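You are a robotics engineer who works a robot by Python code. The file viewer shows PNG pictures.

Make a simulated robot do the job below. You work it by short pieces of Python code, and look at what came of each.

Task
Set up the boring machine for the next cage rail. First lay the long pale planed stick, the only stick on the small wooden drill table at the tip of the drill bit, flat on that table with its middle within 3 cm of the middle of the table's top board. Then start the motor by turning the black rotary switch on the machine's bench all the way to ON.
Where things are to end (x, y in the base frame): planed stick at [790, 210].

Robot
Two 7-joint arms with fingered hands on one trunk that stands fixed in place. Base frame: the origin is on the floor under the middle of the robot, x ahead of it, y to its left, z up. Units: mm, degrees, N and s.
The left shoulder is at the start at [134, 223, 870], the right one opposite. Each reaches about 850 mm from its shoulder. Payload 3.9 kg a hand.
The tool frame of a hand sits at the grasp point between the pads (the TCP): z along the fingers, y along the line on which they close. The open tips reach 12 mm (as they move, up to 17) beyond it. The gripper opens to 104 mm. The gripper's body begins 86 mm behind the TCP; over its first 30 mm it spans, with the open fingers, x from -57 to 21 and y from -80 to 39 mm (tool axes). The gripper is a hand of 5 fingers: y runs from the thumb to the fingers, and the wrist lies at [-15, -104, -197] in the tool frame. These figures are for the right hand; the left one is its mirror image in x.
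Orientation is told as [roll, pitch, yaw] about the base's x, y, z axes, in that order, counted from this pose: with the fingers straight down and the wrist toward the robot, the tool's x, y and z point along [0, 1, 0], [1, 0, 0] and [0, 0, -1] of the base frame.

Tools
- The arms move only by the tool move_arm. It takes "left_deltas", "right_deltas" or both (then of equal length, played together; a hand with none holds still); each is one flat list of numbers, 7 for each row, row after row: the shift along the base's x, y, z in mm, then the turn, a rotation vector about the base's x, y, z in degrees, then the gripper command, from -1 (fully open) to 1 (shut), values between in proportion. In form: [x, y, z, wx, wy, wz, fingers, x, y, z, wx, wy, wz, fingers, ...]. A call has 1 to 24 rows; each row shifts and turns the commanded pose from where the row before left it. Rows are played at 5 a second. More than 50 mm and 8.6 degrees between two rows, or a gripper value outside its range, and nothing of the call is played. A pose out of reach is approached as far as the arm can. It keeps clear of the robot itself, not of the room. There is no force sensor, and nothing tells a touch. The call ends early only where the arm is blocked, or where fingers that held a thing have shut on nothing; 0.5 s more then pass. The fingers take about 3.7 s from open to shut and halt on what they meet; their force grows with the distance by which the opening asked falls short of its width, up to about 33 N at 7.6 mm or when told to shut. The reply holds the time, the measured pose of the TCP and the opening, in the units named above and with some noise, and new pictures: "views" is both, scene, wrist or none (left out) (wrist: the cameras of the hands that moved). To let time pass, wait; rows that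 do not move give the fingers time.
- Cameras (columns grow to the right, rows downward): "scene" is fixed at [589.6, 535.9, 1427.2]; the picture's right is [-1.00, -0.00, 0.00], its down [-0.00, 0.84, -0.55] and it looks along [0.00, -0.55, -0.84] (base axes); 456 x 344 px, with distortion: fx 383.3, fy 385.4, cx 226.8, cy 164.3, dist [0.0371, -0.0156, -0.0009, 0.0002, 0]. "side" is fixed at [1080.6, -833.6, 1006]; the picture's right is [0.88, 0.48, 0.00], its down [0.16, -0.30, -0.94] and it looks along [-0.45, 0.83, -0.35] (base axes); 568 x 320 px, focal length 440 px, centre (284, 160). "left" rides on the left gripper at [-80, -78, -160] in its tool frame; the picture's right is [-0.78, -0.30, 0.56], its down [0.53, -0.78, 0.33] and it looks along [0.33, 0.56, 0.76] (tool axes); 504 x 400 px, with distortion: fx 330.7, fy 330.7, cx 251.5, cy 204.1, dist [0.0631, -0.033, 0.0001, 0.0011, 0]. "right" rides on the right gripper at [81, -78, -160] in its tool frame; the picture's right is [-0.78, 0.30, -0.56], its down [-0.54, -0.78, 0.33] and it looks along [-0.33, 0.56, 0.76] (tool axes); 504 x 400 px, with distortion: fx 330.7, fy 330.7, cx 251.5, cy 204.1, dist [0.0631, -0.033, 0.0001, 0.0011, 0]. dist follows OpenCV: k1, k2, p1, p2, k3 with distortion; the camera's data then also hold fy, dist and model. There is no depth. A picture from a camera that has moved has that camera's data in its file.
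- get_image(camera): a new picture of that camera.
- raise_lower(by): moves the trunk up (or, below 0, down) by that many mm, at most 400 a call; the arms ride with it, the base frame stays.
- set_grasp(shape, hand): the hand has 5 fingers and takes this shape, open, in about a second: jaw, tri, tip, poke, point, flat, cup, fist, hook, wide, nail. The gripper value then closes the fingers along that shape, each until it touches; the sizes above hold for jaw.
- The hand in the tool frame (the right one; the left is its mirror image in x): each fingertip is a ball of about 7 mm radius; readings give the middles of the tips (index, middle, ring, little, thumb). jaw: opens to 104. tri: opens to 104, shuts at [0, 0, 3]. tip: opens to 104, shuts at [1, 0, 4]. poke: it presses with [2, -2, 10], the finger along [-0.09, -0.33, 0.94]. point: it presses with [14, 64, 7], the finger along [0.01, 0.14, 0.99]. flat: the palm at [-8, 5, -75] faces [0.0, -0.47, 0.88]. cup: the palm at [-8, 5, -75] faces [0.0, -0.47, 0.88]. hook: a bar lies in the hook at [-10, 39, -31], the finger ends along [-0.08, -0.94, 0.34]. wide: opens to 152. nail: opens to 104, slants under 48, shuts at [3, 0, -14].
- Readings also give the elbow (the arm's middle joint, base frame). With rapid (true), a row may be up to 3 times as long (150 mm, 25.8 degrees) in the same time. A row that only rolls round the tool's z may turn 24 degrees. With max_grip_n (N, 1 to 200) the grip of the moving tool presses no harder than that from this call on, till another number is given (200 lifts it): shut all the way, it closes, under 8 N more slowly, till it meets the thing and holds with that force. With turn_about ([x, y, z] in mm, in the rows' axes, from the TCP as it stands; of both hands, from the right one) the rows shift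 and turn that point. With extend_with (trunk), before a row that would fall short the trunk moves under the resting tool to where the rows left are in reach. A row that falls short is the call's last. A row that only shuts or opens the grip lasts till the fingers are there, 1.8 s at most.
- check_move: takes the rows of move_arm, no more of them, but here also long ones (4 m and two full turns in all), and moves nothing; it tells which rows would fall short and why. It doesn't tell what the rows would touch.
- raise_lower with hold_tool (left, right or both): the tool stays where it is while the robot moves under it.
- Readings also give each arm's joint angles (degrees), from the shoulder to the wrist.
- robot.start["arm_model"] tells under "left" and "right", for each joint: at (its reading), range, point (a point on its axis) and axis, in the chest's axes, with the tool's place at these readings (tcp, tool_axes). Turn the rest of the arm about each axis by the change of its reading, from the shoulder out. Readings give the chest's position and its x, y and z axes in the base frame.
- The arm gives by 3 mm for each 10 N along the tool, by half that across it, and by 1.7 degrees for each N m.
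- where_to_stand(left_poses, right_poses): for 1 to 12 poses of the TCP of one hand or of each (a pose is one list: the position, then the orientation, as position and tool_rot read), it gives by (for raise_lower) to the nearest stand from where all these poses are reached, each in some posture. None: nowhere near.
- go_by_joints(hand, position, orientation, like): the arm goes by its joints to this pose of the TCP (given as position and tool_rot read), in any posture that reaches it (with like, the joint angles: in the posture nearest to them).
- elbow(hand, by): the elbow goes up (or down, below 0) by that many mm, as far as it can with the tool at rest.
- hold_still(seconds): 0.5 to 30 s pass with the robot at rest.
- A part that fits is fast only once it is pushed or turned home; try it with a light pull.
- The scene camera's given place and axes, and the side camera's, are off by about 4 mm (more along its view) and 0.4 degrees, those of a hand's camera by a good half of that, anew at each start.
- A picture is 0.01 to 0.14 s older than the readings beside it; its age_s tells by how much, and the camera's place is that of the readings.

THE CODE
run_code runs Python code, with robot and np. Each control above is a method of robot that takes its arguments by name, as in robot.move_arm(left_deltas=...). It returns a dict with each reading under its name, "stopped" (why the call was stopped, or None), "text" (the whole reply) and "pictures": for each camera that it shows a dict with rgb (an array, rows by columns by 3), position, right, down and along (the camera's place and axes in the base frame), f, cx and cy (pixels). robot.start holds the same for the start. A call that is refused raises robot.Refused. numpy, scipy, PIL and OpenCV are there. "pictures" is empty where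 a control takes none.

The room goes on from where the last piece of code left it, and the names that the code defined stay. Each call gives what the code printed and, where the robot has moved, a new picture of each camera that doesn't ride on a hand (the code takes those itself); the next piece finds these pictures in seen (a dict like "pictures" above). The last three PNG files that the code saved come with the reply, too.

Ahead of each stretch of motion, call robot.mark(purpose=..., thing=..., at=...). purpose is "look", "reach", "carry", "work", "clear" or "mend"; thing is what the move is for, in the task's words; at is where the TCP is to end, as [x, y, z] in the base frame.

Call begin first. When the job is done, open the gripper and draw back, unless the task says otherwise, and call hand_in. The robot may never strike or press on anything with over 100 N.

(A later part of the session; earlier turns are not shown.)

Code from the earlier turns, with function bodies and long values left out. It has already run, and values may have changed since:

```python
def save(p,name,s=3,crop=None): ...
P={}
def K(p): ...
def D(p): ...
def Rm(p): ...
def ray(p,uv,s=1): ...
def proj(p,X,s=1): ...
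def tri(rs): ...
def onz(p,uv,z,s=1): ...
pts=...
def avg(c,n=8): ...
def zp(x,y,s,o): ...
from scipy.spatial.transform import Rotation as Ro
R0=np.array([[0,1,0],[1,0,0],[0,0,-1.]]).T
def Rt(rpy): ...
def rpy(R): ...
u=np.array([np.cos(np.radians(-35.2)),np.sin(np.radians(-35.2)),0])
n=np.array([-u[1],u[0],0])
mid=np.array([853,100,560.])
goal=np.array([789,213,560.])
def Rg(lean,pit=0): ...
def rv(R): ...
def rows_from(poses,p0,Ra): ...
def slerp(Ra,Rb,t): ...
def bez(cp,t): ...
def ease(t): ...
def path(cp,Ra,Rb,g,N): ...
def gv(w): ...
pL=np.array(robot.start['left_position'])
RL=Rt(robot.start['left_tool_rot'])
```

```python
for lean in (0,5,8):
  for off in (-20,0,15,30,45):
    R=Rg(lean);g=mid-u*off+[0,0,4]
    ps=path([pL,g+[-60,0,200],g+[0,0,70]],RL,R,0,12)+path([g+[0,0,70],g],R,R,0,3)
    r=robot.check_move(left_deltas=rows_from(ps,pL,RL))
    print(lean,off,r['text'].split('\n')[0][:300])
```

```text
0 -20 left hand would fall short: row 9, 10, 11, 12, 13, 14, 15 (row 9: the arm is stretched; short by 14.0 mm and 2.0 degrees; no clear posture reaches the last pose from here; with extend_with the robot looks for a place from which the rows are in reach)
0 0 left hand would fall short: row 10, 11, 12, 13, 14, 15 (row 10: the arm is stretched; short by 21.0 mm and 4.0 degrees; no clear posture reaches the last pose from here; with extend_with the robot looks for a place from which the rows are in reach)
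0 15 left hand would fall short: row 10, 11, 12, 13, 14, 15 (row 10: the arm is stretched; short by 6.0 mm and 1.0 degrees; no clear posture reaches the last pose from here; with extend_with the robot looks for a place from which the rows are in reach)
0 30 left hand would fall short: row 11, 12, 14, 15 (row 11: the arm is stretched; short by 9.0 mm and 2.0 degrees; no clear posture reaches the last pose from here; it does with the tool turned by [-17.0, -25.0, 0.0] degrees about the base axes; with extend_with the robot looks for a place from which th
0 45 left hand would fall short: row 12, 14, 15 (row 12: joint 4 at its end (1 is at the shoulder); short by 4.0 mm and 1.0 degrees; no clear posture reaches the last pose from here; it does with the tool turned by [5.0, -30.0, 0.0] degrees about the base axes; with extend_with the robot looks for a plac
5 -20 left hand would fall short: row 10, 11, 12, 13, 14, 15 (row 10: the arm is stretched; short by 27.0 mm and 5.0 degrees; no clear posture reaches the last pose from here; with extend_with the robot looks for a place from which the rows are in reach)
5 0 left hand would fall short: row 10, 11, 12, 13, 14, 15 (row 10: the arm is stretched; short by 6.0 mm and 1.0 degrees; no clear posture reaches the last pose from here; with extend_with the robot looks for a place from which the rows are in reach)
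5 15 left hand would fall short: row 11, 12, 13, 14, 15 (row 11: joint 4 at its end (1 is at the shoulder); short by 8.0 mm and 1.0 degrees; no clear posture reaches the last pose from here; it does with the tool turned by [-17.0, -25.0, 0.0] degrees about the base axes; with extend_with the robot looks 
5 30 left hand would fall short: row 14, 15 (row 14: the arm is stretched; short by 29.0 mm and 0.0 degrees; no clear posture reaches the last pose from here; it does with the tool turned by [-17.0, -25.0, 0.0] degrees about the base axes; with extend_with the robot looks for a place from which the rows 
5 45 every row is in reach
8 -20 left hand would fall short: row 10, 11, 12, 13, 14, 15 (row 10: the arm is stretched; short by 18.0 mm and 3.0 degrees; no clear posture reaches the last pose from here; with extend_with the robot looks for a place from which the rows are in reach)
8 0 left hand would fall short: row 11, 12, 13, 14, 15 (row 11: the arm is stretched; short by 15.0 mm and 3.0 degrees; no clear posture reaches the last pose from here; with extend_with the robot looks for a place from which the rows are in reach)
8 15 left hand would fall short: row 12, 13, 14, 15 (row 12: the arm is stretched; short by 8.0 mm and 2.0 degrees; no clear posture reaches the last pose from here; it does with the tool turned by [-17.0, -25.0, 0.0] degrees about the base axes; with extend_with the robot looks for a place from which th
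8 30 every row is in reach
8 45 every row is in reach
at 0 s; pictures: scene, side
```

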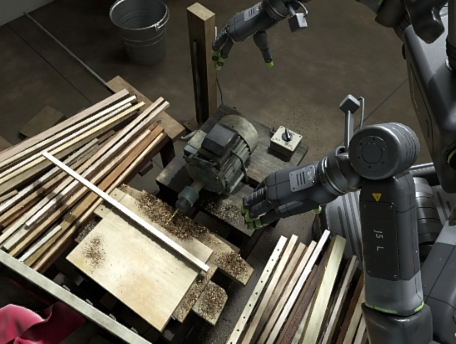

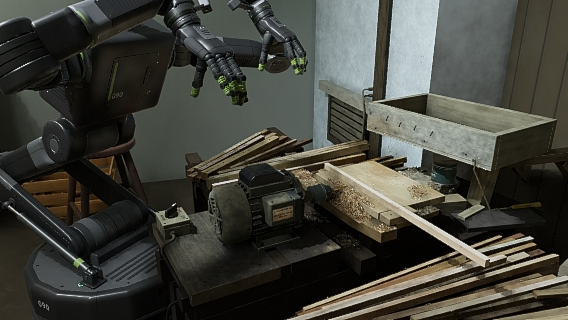

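```python
off=55;RG=Rg(10);G=mid-u*off;G[2]=566
robot.mark(purpose='reach',thing='planed stick',at=[float(x) for x in G])
cmd={'left':(pL,RL),'right':(np.array(robot.start['right_position']),Rt(robot.start['right_tool_rot']))}
def go(hand,ps,**kw):
    r=robot.move_arm(**{hand+'_deltas':rows_from(ps,*cmd[hand])},**kw)
    cmd[hand]=(np.array(ps[-1][0],float),ps[-1][1]); print(r['text']); return r
pre=G+[0,0,55]
r=go('left',path([pL,G+[-50,5,180],pre],RL,RG,gv(40),14),views='wrist')
L1=avg('left',4);save(L1,'a.png');S1=avg('side',3);save(S1,'b.png');
```

```text
time_s: 3.4
left_position: [808.2, 130.5, 621.5]
left_tool_rot: [-9.8, -0.2, 54.4]
left_width: 40.4
left_shape: jaw
left_fingertips: [[-6.1, 26.3, 4.1], [10.7, 26.6, 3.7], [27.3, 27.9, 0.5], [41.9, 28.8, -11.5], [0.7, -28.8, 2.9]]
left_joint angles: [102.9, 7.1, -70.5, 48.0, 30.6, -86.6, 95.4]
left_elbow: [452.3, 245.6, 801.0]
right_position: [547.1, -126.6, 822.6]
right_tool_rot: [0.0, 0.1, 0.1]
right_width: 103.9
right_shape: jaw
right_fingertips: [[6.3, 58.0, 2.6], [-11.0, 58.9, 4.9], [-27.8, 59.2, 0.2], [-42.5, 57.3, -18.9], [-0.4, -60.2, 1.8]]
right_joint angles: [127.0, 40.9, -71.6, 120.0, -106.8, 100.1, -105.7]
right_elbow: [386.8, -424.2, 926.9]
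left joints allow a turn about the tool's z of: [120.0, -20.0]
trunk travel left (down, up): [-31.0, 360.0]
chest position: [102.2, -0.7, 886.6]
chest axes: [[0.8961, 0.0003, -0.4438], [0.0, 1.0, 0.0006], [0.4438, -0.0006, 0.8961]]
at 3 s; pictures: scene, side, a.png, b.png
```

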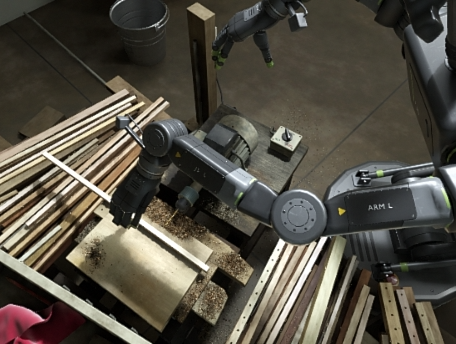

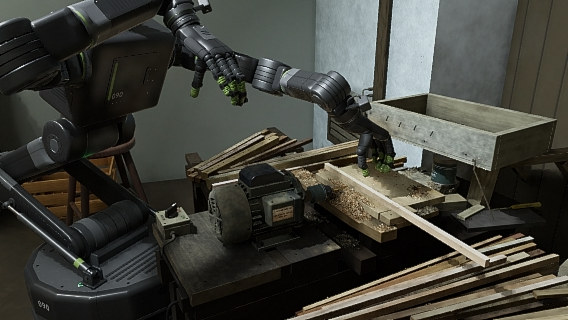

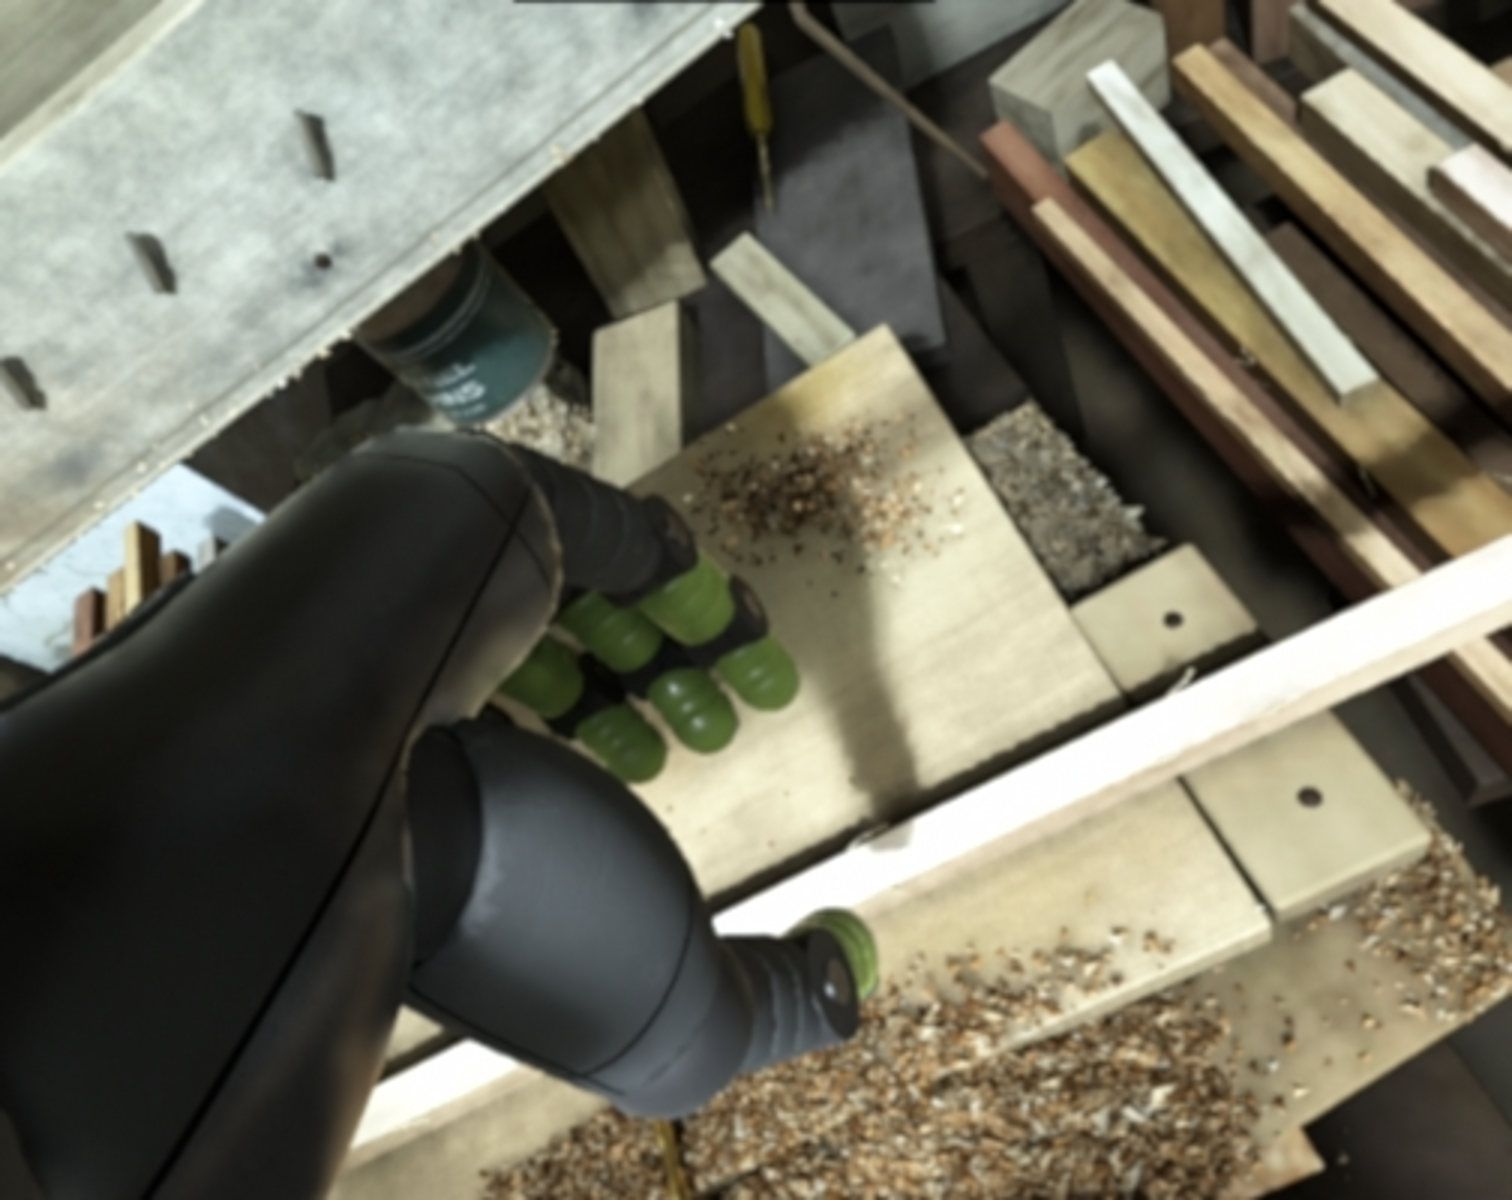

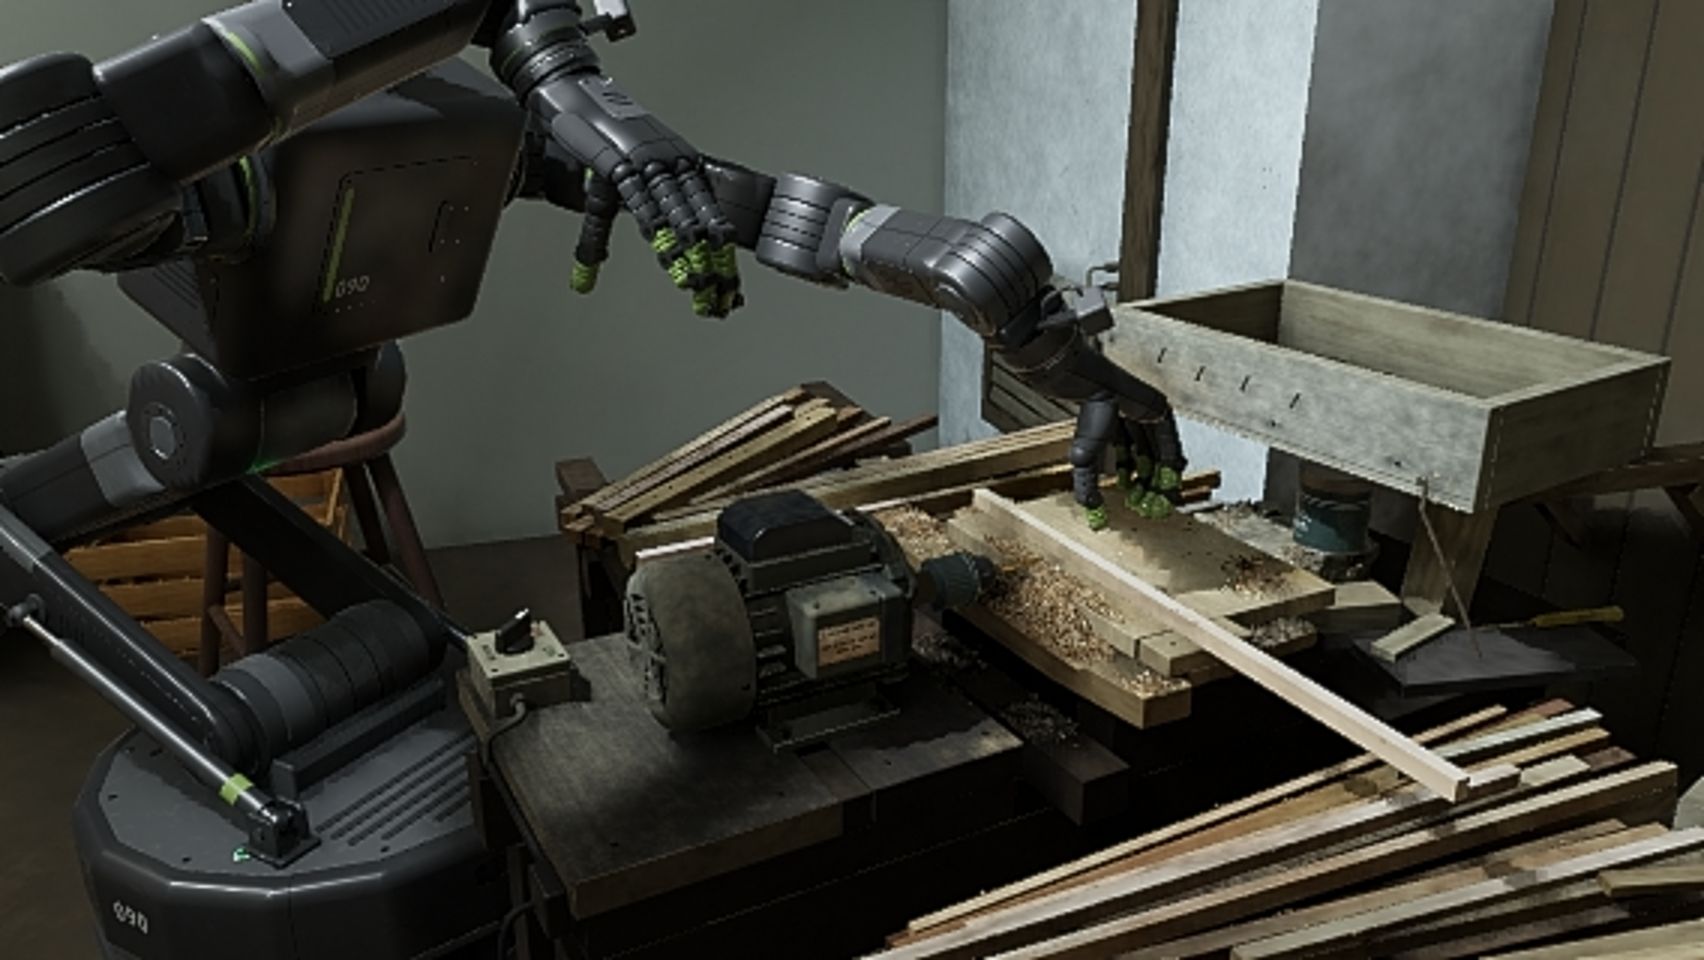

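```python
fe={'h1':[(L1,(1310,797)),(P['left'],(1084,128)),(P['right'],(353,167))],
'h2':[(L1,(1173,619)),(P['left'],(996,157)),(P['right'],(305,78))],
'C':[(L1,(885,322)),(P['left'],(789,242)),(P['side'],(1335,588))],
'D':[(L1,(1267,908)),(P['left'],(1117,153)),(P['right'],(329,205)),(P['side'],(1134,637))]}
for k,v in fe.items():
    print(k,tri([ray(p,uv,3) for p,uv in v[:2]]),tri([ray(p,uv,3) for p,uv in v]))
for zt in (548,550,552,554):
    far=[onz(L1,uv,zt+15.5,3) for uv in [(716,914),(1100,729),(1500,539),(400,1072)]]
    near=[onz(L1,uv,zt,3) for uv in [(1180,776),(1335,704),(1490,632)]]
    nt=[onz(L1,uv,zt+15.5,3) for uv in [(360,1148),(900,882),(1200,738)]]
    print(zt,[round((x-G)@n,1) for x in far],[round((x-G)@n,1) for x in near],[round((x-G)@n,1) for x in nt],[round((x-G)@u,1) for x in far])
```

```text
h1 (array([870.2,  59.6, 549.3]), [1.6, 1.6]) (array([868.9,  60.5, 552.9]), [2.8, 1.5, 2.2])
h2 (array([898.6, 102.2, 547.6]), [1.3, 1.3]) (array([896.9, 102.8, 552.2]), [2.9, 1.8, 3.1])
C (array([963.1, 230.3, 545.9]), [1.1, 1.1]) (array([960.1, 228.8, 547.6]), [1.3, 2.2, 2.1])
D (array([844.5,  56.5, 545.3]), [0.2, 0.2]) (array([842. ,  57.3, 549.7]), [2.2, 1.3, 2.1, 1.5])
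548 [np.float64(4.1), np.float64(3.6), np.float64(3.6), np.float64(4.1)] [np.float64(-8.8), np.float64(-8.6), np.float64(-8.3)] [np.float64(-9.3), np.float64(-8.5), np.float64(-7.8)] [np.float64(-41.1), np.float64(61.9), np.float64(150.0), np.float64(-139.8)]
550 [np.float64(3.3), np.float64(2.9), np.float64(2.8), np.float64(3.3)] [np.float64(-9.4), np.float64(-9.2), np.float64(-8.9)] [np.float64(-9.9), np.float64(-9.1), np.float64(-8.4)] [np.float64(-40.2), np.float64(61.8), np.float64(149.1), np.float64(-138.1)]
552 [np.float64(2.6), np.float64(2.2), np.float64(2.1), np.float64(2.6)] [np.float64(-10.0), np.float64(-9.8), np.float64(-9.5)] [np.float64(-10.6), np.float64(-9.7), np.float64(-9.1)] [np.float64(-39.4), np.float64(61.7), np.float64(148.2), np.float64(-136.4)]
554 [np.float64(1.9), np.float64(1.4), np.float64(1.4), np.float64(1.8)] [np.float64(-10.6), np.float64(-10.3), np.float64(-10.1)] [np.float64(-11.2), np.float64(-10.3), np.float64(-9.7)] [np.float64(-38.6), np.float64(61.6), np.float64(147.4), np.float64(-134.8)]
at 3 s; pictures: none, as the robot has not moved
```

```python
from scipy.optimize import least_squares
tipsW=np.array(r['left_position'])+np.array(r['left_fingertips'])@Rt(r['left_tool_rot']).T
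print(proj(L1,tipsW,3));print(proj(S1,tipsW,3))
obs=[]
for k in ['A','B','C','D','SL','SR']:
    for c,uv in pts[k].items():
        if (k,c) in [('D','scene'),('SL','left')]: continue
        obs.append((k,c,P[c],uv))
obs+=[('SL','left',P['left'],(942,673)),('h1','left',L1,(1310,797)),('h1','left',P['left'],(1084,128)),('h1','right',P['right'],(353,167)),('h1','scene',P['scene'],(347,581)),('h1','side',P['side'],(1172,643)),
('h2','left',L1,(1173,619)),('h2','left',P['left'],(996,157)),('h2','right',P['right'],(305,78)),('h2','scene',P['scene'],(307,628)),('C','left',L1,(885,322)),('D','left',L1,(1267,908))]
def z3(x,y,s,o): return tuple((np.array(zp(x,y,s,o))+.5)*3-.5)
for k,a,b in [('s1',(318,208),(298,402)),('s2',(541,319),(219,266)),('s3',(215,352),(565,342))]:
    obs+=[(k,'scene',P['scene'],z3(*a,12,(255,110))),(k,'side',P['side'],z3(*b,12,(140,190)))]
cams=['scene','side','left','right']
def corr(p,e):
    q=dict(p);R=Rm(p);q['position']=p['position']+R.T@e[:3];R2=Ro.from_rotvec(np.radians(e[3:])).as_matrix()@R
    q['right'],q['down'],q['along']=R2;return q
def ba(obs,fixed=[]):
    names=sorted({o[0] for o in obs})
    X0=np.array([tri([ray(o[2],o[3],3) for o in obs if o[0]==k])[0] for k in names])
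    sg=np.array([[3,3,5,.3,.3,.3]]*2+[[1.7,1.7,2.8,.17,.17,.17]]*2)
    def f(x):
        E=x[:24].reshape(4,6);X=x[24:].reshape(-1,3);res=list((E/sg).ravel())
        for k,c,p,uv in obs: res+=list((proj(corr(p,E[cams.index(c)]),X[names.index(k)],3)[0]-uv)/2.0)
        for Xf,c,p,uv,s in fixed: res+=list((proj(corr(p,E[cams.index(c)]),Xf,3)[0]-uv)/s)
        return np.array(res)
    s=least_squares(f,np.r_[np.zeros(24),X0.ravel()]);sd=np.sqrt(np.diag(np.linalg.inv(s.jac.T@s.jac)))
    E=dict(zip(cams,s.x[:24].reshape(4,6)));X=dict(zip(names,s.x[24:].reshape(-1,3)))
    print('rms',np.sqrt(np.mean(s.fun**2)));print(E)
    for i,k in enumerate(names): print(k,X[k],sd[24+3*i:27+3*i])
    return E,X
E,X=ba(obs)
Lc=corr(L1,E['left']);zt=np.mean([X[k][2] for k in 'ABCD'])
print(zt,[(onz(Lc,uv,zt+15.5,3)-G)@n for uv in [(716,914),(1100,729),(900,882)]],[(onz(Lc,uv,zt,3)-G)@n for uv in [(1180,776)]])
print(np.mean([X[k] for k in 'ABCD'],0),(X['SL']+X['SR'])/2)
```

```text
[[767.7 671.8]
 [704.9 710.6]
 [636.5 740.2]
 [548.5 757.3]
 [828.1 941.3]]
[[1160.4  510.7]
 [1147.4  506.8]
 [1135.9  499.4]
 [1125.4  482.4]
 [1098.6  519.3]]
rms 0.6079612184869292
{'scene': array([ 2.6,  1.3, -3.4,  0.2, -0.3,  0. ]), 'side': array([-0.8,  0.2, -2.3, -0. , -0.1,  0.2]), 'left': array([-0.7, -1.8,  1.1, -0.1, -0.1,  0.1]), 'right': array([ 0.4,  0.1,  2.8,  0.1, -0. , -0. ])}
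A [616.6 209.3 547. ] [1.4 1.2 3.1]
B [723.4 385.7 550.7] [1.5 1.5 3.2]
C [961.6 228.1 549.6] [1.3 1.3 2.5]
D [845.4  57.4 548.4] [1.1 1.2 2.5]
SL [627.7 260.6 563.6] [1.4 1.3 3.1]
SR [1080.9  -59.1  566.3] [1.8 1.7 2.4]
h1 [871.   59.7 551.5] [1.2 1.2 2.5]
h2 [898.5 102.  551.2] [1.3 1.1 2.7]
s1 [ 420.3 -181.9  525.6] [2.4 2.8 3.4]
s2 [ 368.  -147.4  526.1] [2.5 2.8 3.5]
s3 [ 448.4 -138.   525.1] [2.3 2.7 3.3]
548.9188385945147 [np.float64(6.1144256172304665), np.float64(5.722553951218083), np.float64(-6.350970439906039)] [np.float64(-6.690075803737716)]
[786.8 220.1 548.9] [854.3 100.7 564.9]
at 3 s; pictures: none, as the robot has not moved
```

```python
G2=G-0.3*n;G2[2]=563
robot.mark(purpose='reach',thing='planed stick',at=[float(x) for x in G2])
r=go('left',path([pre,G2],RG,RG,gv(40),5)+[(G2,RG,-1)],max_grip_n=25)
L2=avg('left',3);save(L2,'a.png');S2=avg('side',3);save(S2,'b.png',6,(290,120,520,280));
```

```text
time_s: 9.6
left_position: [809.5, 131.7, 562.9]
left_tool_rot: [-9.7, -0.4, 55.0]
left_width: 96.2
left_shape: jaw
left_fingertips: [[-6.5, 57.8, 3.0], [11.7, 58.7, 4.0], [28.2, 60.2, 1.0], [42.3, 57.0, -19.2], [0.1, -59.6, 2.7]]
left_joint angles: [98.4, 4.5, -71.2, 42.0, 27.5, -80.5, 97.2]
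left_elbow: [446.7, 228.3, 778.6]
right_position: [547.1, -126.8, 822.5]
right_tool_rot: [0.0, 0.1, 0.1]
right_width: 103.9
right_shape: jaw
right_fingertips: [[6.3, 58.0, 2.6], [-11.0, 58.9, 4.9], [-27.8, 59.2, 0.2], [-42.5, 57.3, -18.9], [-0.4, -60.2, 1.8]]
right_joint angles: [126.9, 40.9, -71.6, 119.9, -106.9, 100.1, -105.7]
right_elbow: [386.8, -424.2, 926.9]
left joints allow a turn about the tool's z of: [120.0, -10.0]
trunk travel left (down, up): [-31.0, 360.0]
chest position: [101.9, -0.9, 886.6]
chest axes: [[0.8962, 0.0004, -0.4436], [0.0, 1.0, 0.0009], [0.4436, -0.0008, 0.8962]]
at 15 s; pictures: scene, side, a.png, b.png
```

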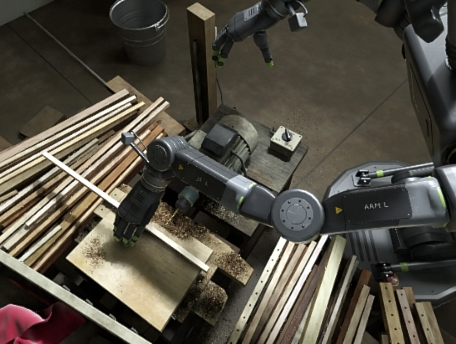

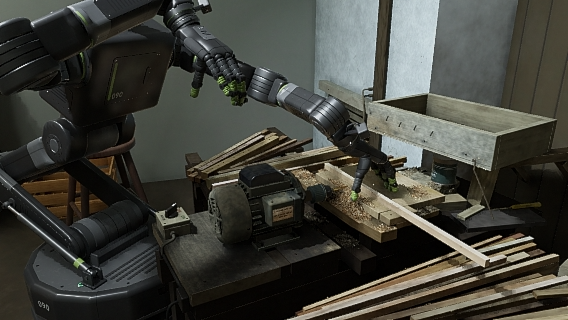

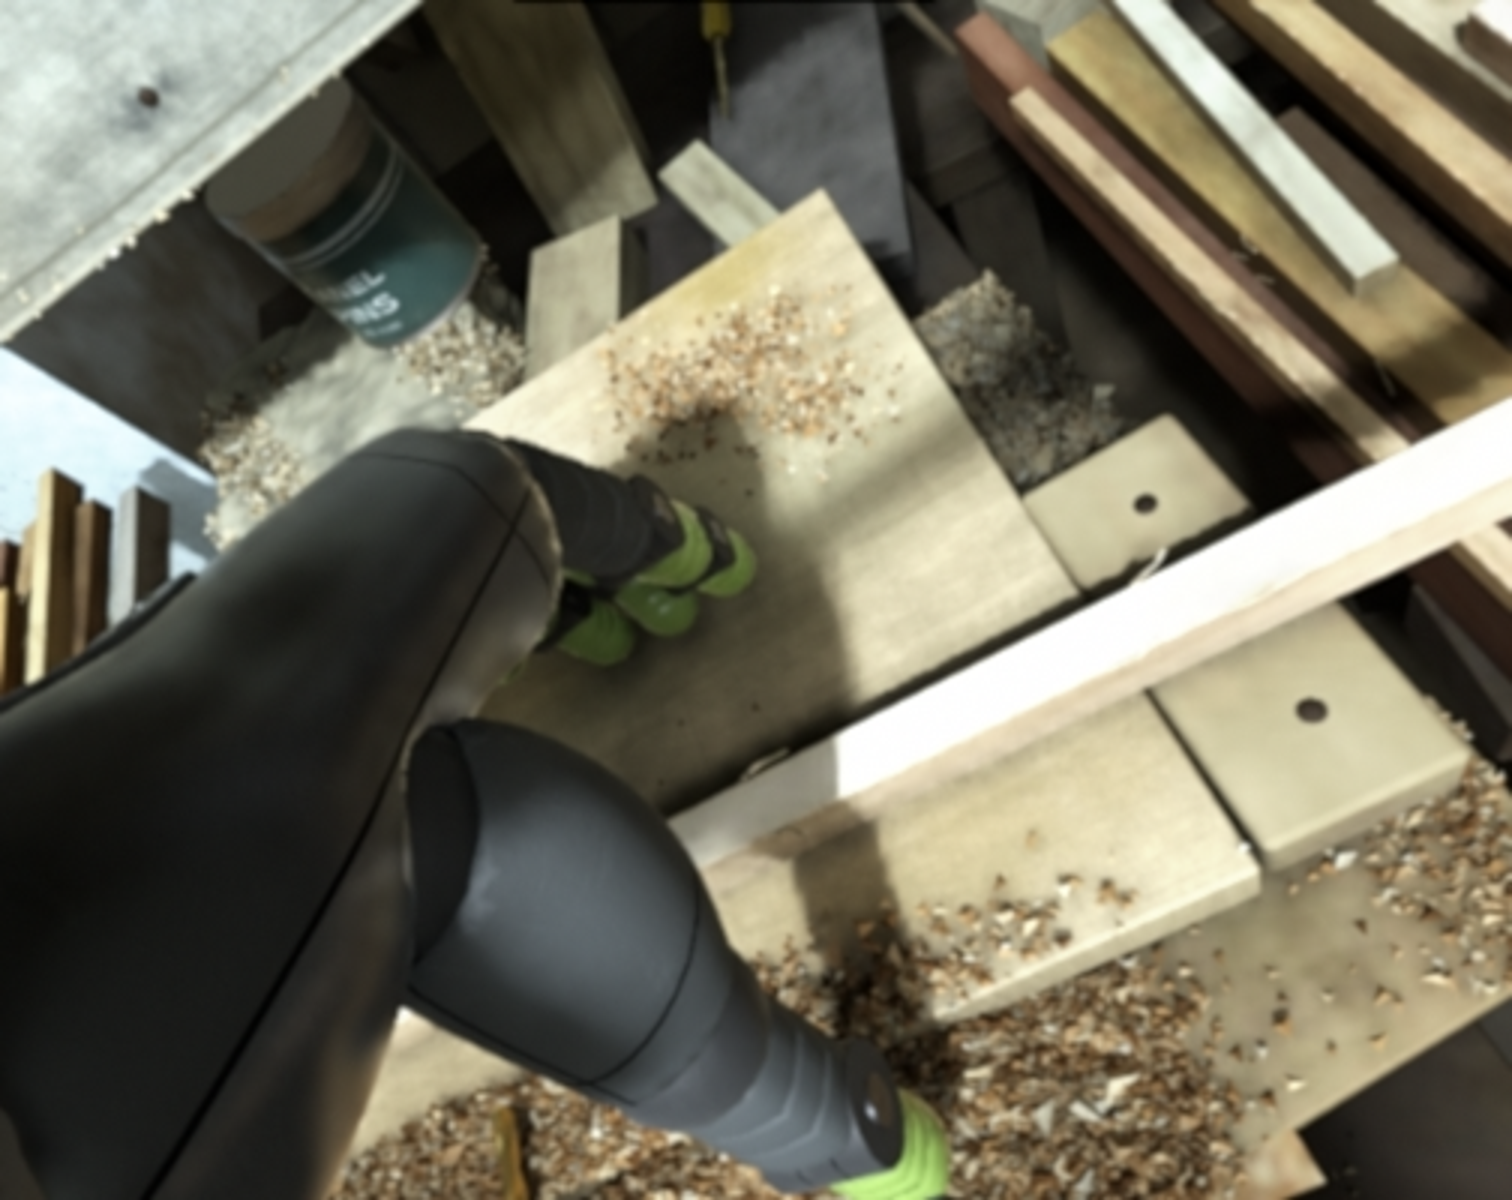

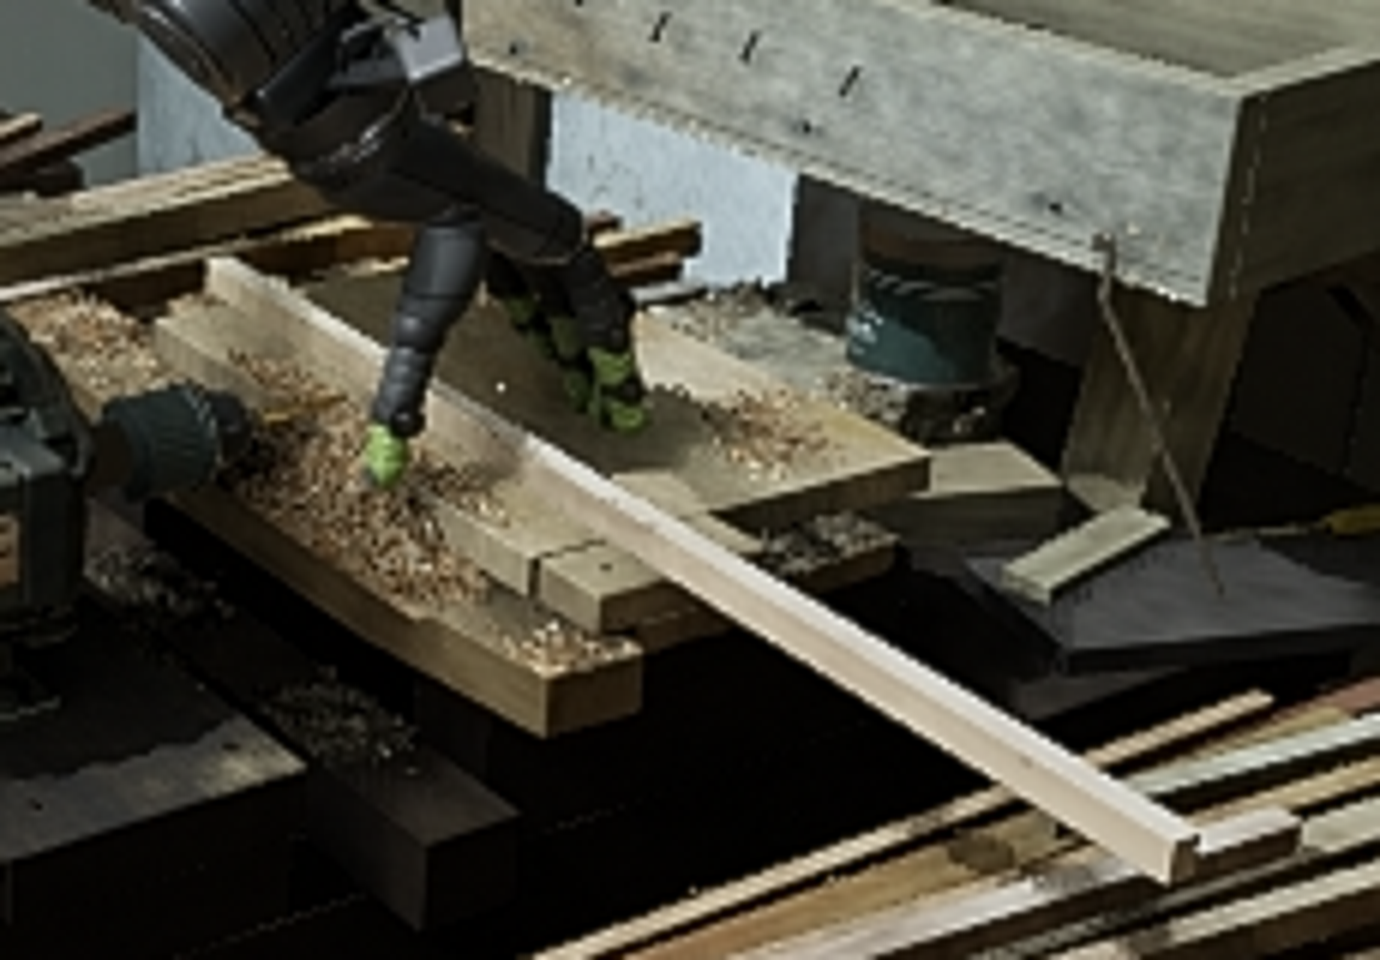

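```python
save(L2,'a.png',14,(225,225,305,285));save(L2,'b.png',14,(350,160,430,220))
Lc2=corr(L2,E['left'])
print(tri([ray(Lc,(868,835),3),ray(Lc2,(768,762),3)]),tri([ray(Lc,(1183,683),3),ray(Lc2,(1152,567),3)]))
print(tri([ray(Lc,(1310,797),3),ray(Lc2,(1312,710),3)]),tri([ray(Lc,(1173,619),3),ray(Lc2,(1145,503),3)]))
print([(onz(Lc2,uv,565,3)-G)@n for uv in [(668,820),(835,735),(838,797)]])
```

```text
(array([814.8, 131.6, 573.9]), [0.6, 0.6]) (array([874.8,  86.8, 578.6]), [0.5, 0.5])
(array([867.3,  59. , 563.3]), [0.6, 0.6]) (array([894.4,  99.7, 560.5]), [0.5, 0.5])
[np.float64(7.323925405301925), np.float64(7.337572010843935), np.float64(-4.21127579848036)]
at 15 s; pictures: a.png, b.png
```

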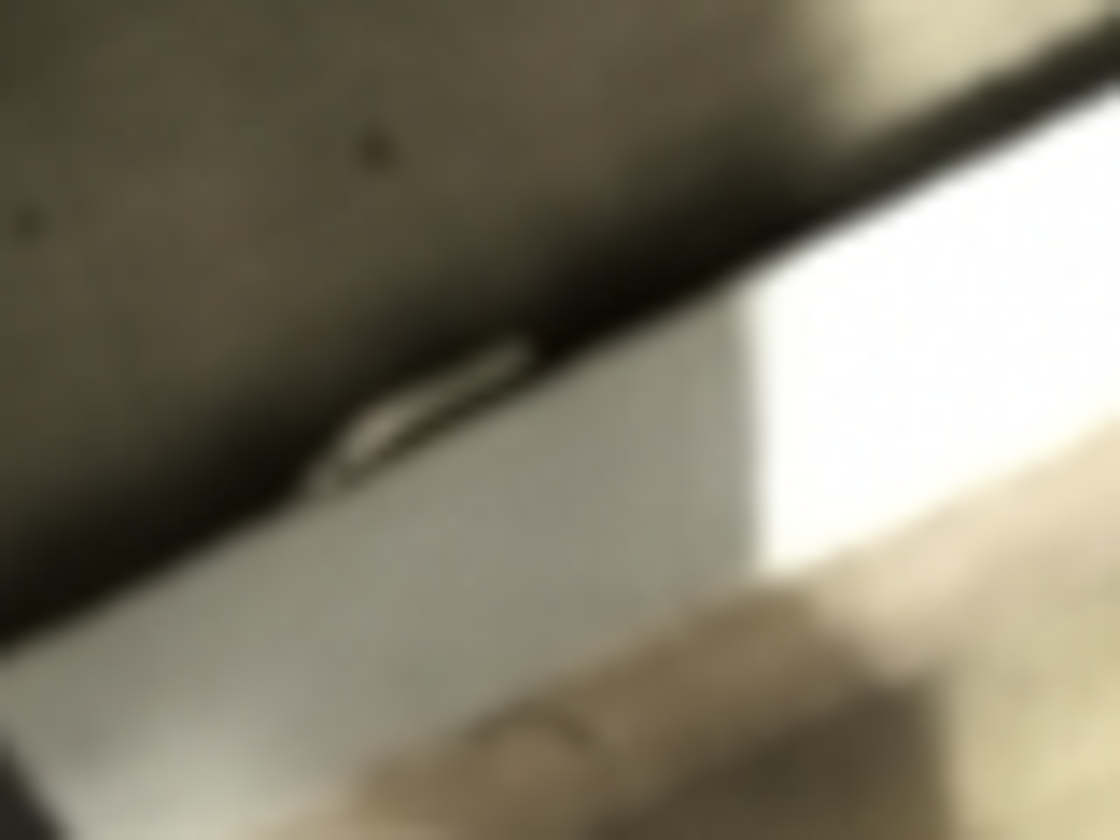

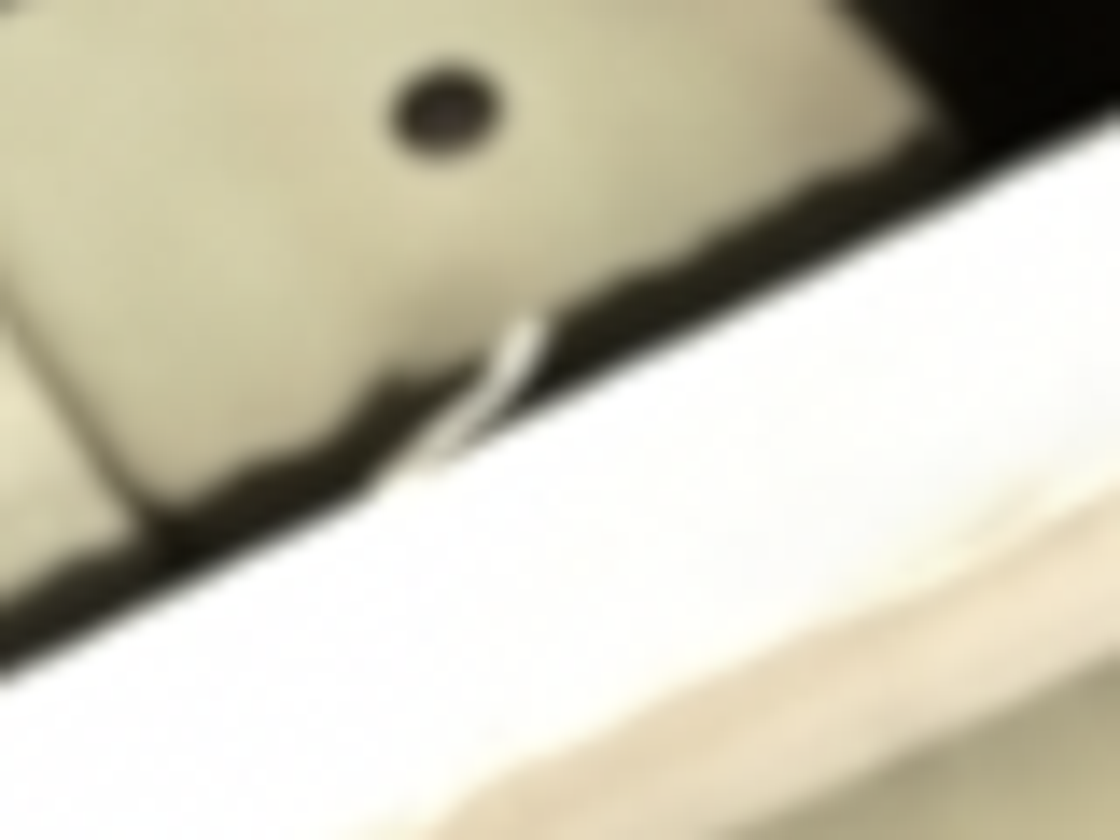

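```python
robot.mark(purpose='reach',thing='planed stick',at=[float(x) for x in G2])
r=go('left',[(G2,RG,1)]*2,max_grip_n=25)
L2=avg('left',3);save(L2,'a.png');S2=avg('side',3);save(S2,'b.png',6,(290,120,520,280));
print(robot.get_image(camera='scene')['text'])
```

```text
time_s: 21.8
left_position: [809.4, 131.8, 563.0]
left_tool_rot: [-9.5, -0.1, 54.9]
left_width: 0.2
left_shape: jaw
left_fingertips: [[-5.5, 4.0, 5.2], [11.2, 4.0, 2.8], [28.0, 1.9, 1.9], [42.8, 2.2, -11.5], [-0.2, -16.8, 3.4]]
left_joint angles: [98.5, 4.5, -71.1, 41.9, 27.7, -80.5, 96.9]
left_elbow: [446.7, 228.3, 778.6]
right_position: [547.1, -126.8, 822.6]
right_tool_rot: [0.0, 0.1, 0.1]
right_width: 103.9
right_shape: jaw
right_fingertips: [[6.3, 58.0, 2.6], [-11.0, 58.9, 4.9], [-27.8, 59.2, 0.2], [-42.5, 57.3, -18.9], [-0.4, -60.2, 1.8]]
right_joint angles: [126.9, 40.9, -71.6, 119.9, -106.9, 100.1, -105.7]
right_elbow: [386.8, -424.2, 926.9]
left joints allow a turn about the tool's z of: [120.0, -10.0]
trunk travel left (down, up): [-31.0, 360.0]
chest position: [101.9, -0.8, 886.6]
chest axes: [[0.8963, 0.0003, -0.4435], [0.0001, 1.0, 0.0008], [0.4435, -0.0007, 0.8963]]
taken
at 22 s; pictures: scene, side, a.png, b.png
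```

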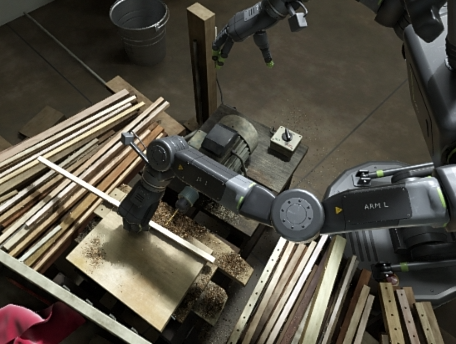

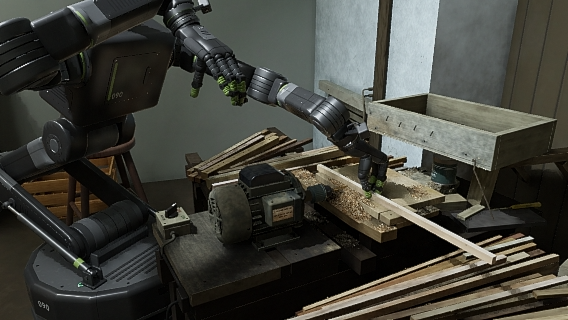

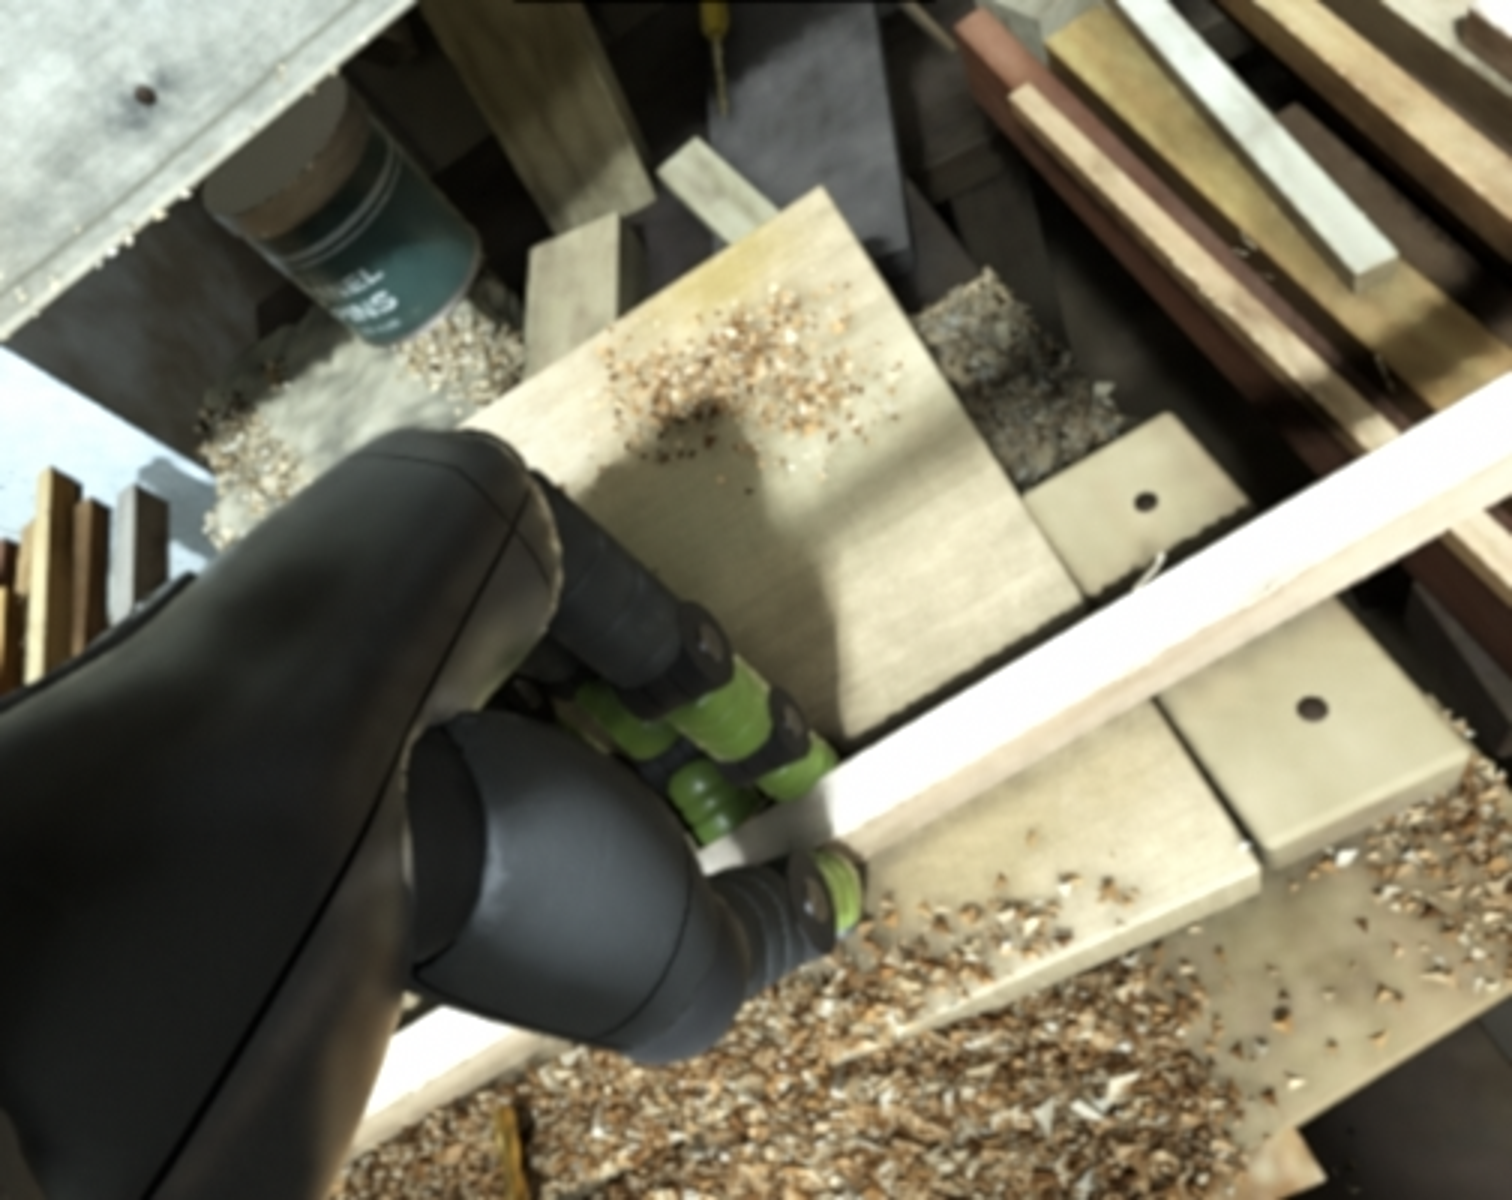

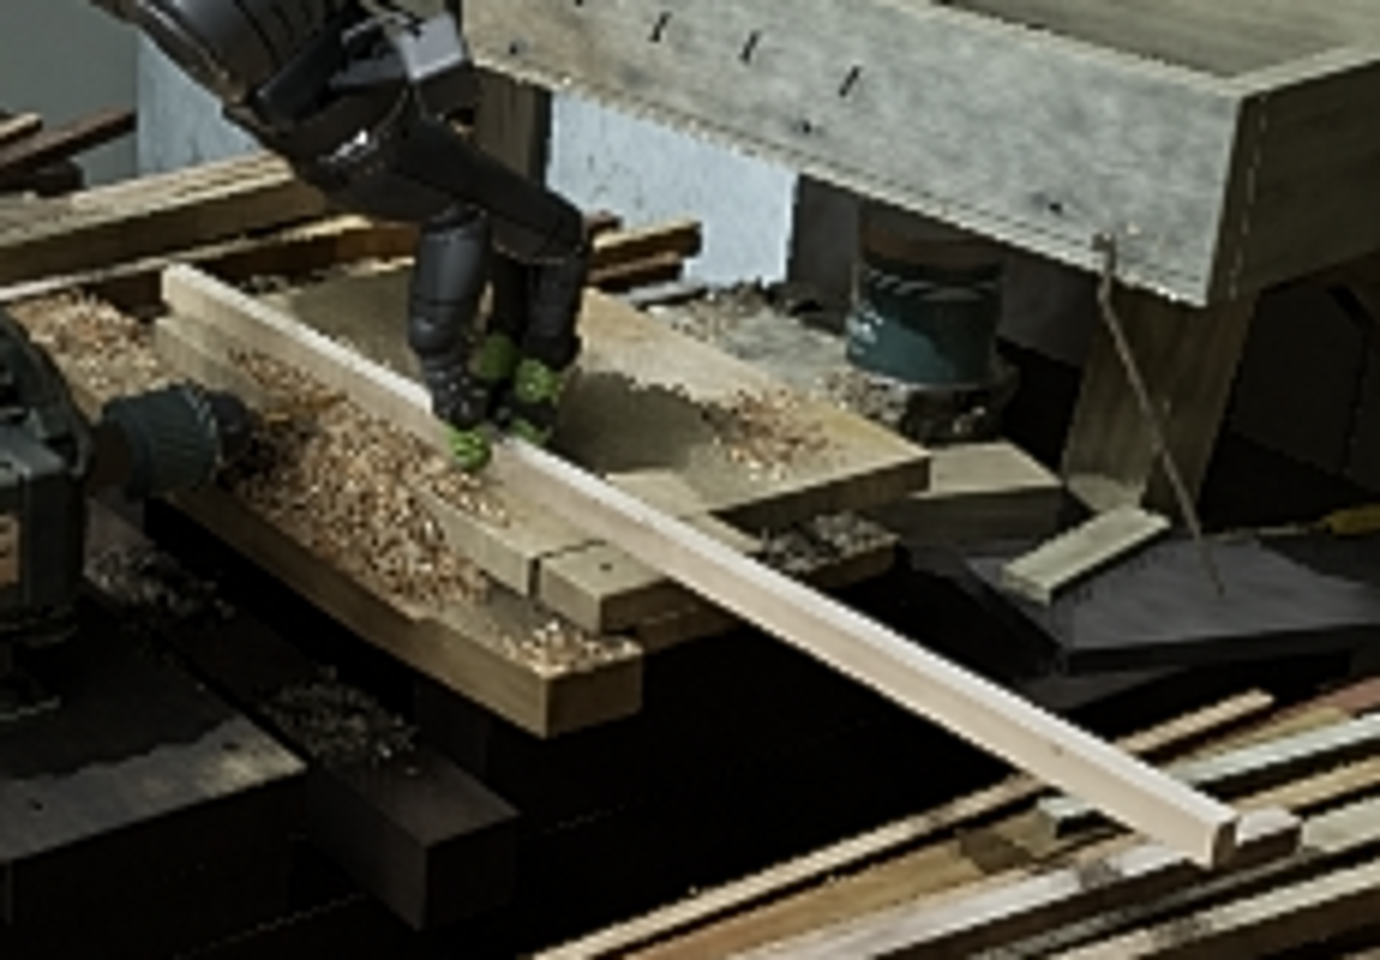

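```python
goal=np.array([788.5,215,0.]);GP=goal-u*55.5+6*n;GP[2]=563.5
robot.mark(purpose='carry',thing='planed stick',at=[float(x) for x in GP])
d=(GP-G2);d[2]=0
r=go('left',[(G2+[0,0,4],RG,1),(G2+[0,0,11]+.01*d,RG,1),(G2+[0,0,19]+.05*d,RG,1),(G2+[0,0,25]+.12*d,RG,1)])
L3=avg('left',2);save(L3,'a.png',2);S3=avg('side',3);save(S3,'b.png',6,(290,120,520,280));C3=avg('scene',3);save(C3,'c.png')
```

```text
time_s: 23.8
left_position: [802.9, 145.3, 589.3]
left_tool_rot: [-9.6, -0.1, 54.9]
left_width: 0.2
left_shape: jaw
left_fingertips: [[-7.8, 3.0, 4.7], [10.2, 4.2, 2.7], [27.3, 2.5, -0.6], [42.8, 2.2, -11.5], [-0.8, -16.9, 3.2]]
left_joint angles: [100.5, 9.5, -72.6, 50.1, 30.8, -84.7, 97.7]
left_elbow: [451.5, 259.4, 789.6]
right_position: [547.2, -126.6, 822.5]
right_tool_rot: [0.0, 0.1, 0.1]
right_width: 103.9
right_shape: jaw
right_fingertips: [[6.3, 58.0, 2.6], [-11.0, 58.9, 4.9], [-27.8, 59.2, 0.2], [-42.5, 57.3, -18.9], [-0.4, -60.2, 1.8]]
right_joint angles: [127.1, 40.9, -71.5, 120.0, -106.7, 100.2, -105.7]
right_elbow: [386.9, -423.9, 927.7]
left joints allow a turn about the tool's z of: [120.0, -20.0]
trunk travel left (down, up): [-31.0, 360.0]
chest position: [102.3, -1.6, 886.5]
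chest axes: [[0.8953, 0.0003, -0.4455], [0.0, 1.0, 0.0006], [0.4455, -0.0005, 0.8953]]
at 24 s; pictures: scene, side, a.png, b.png, c.png
```

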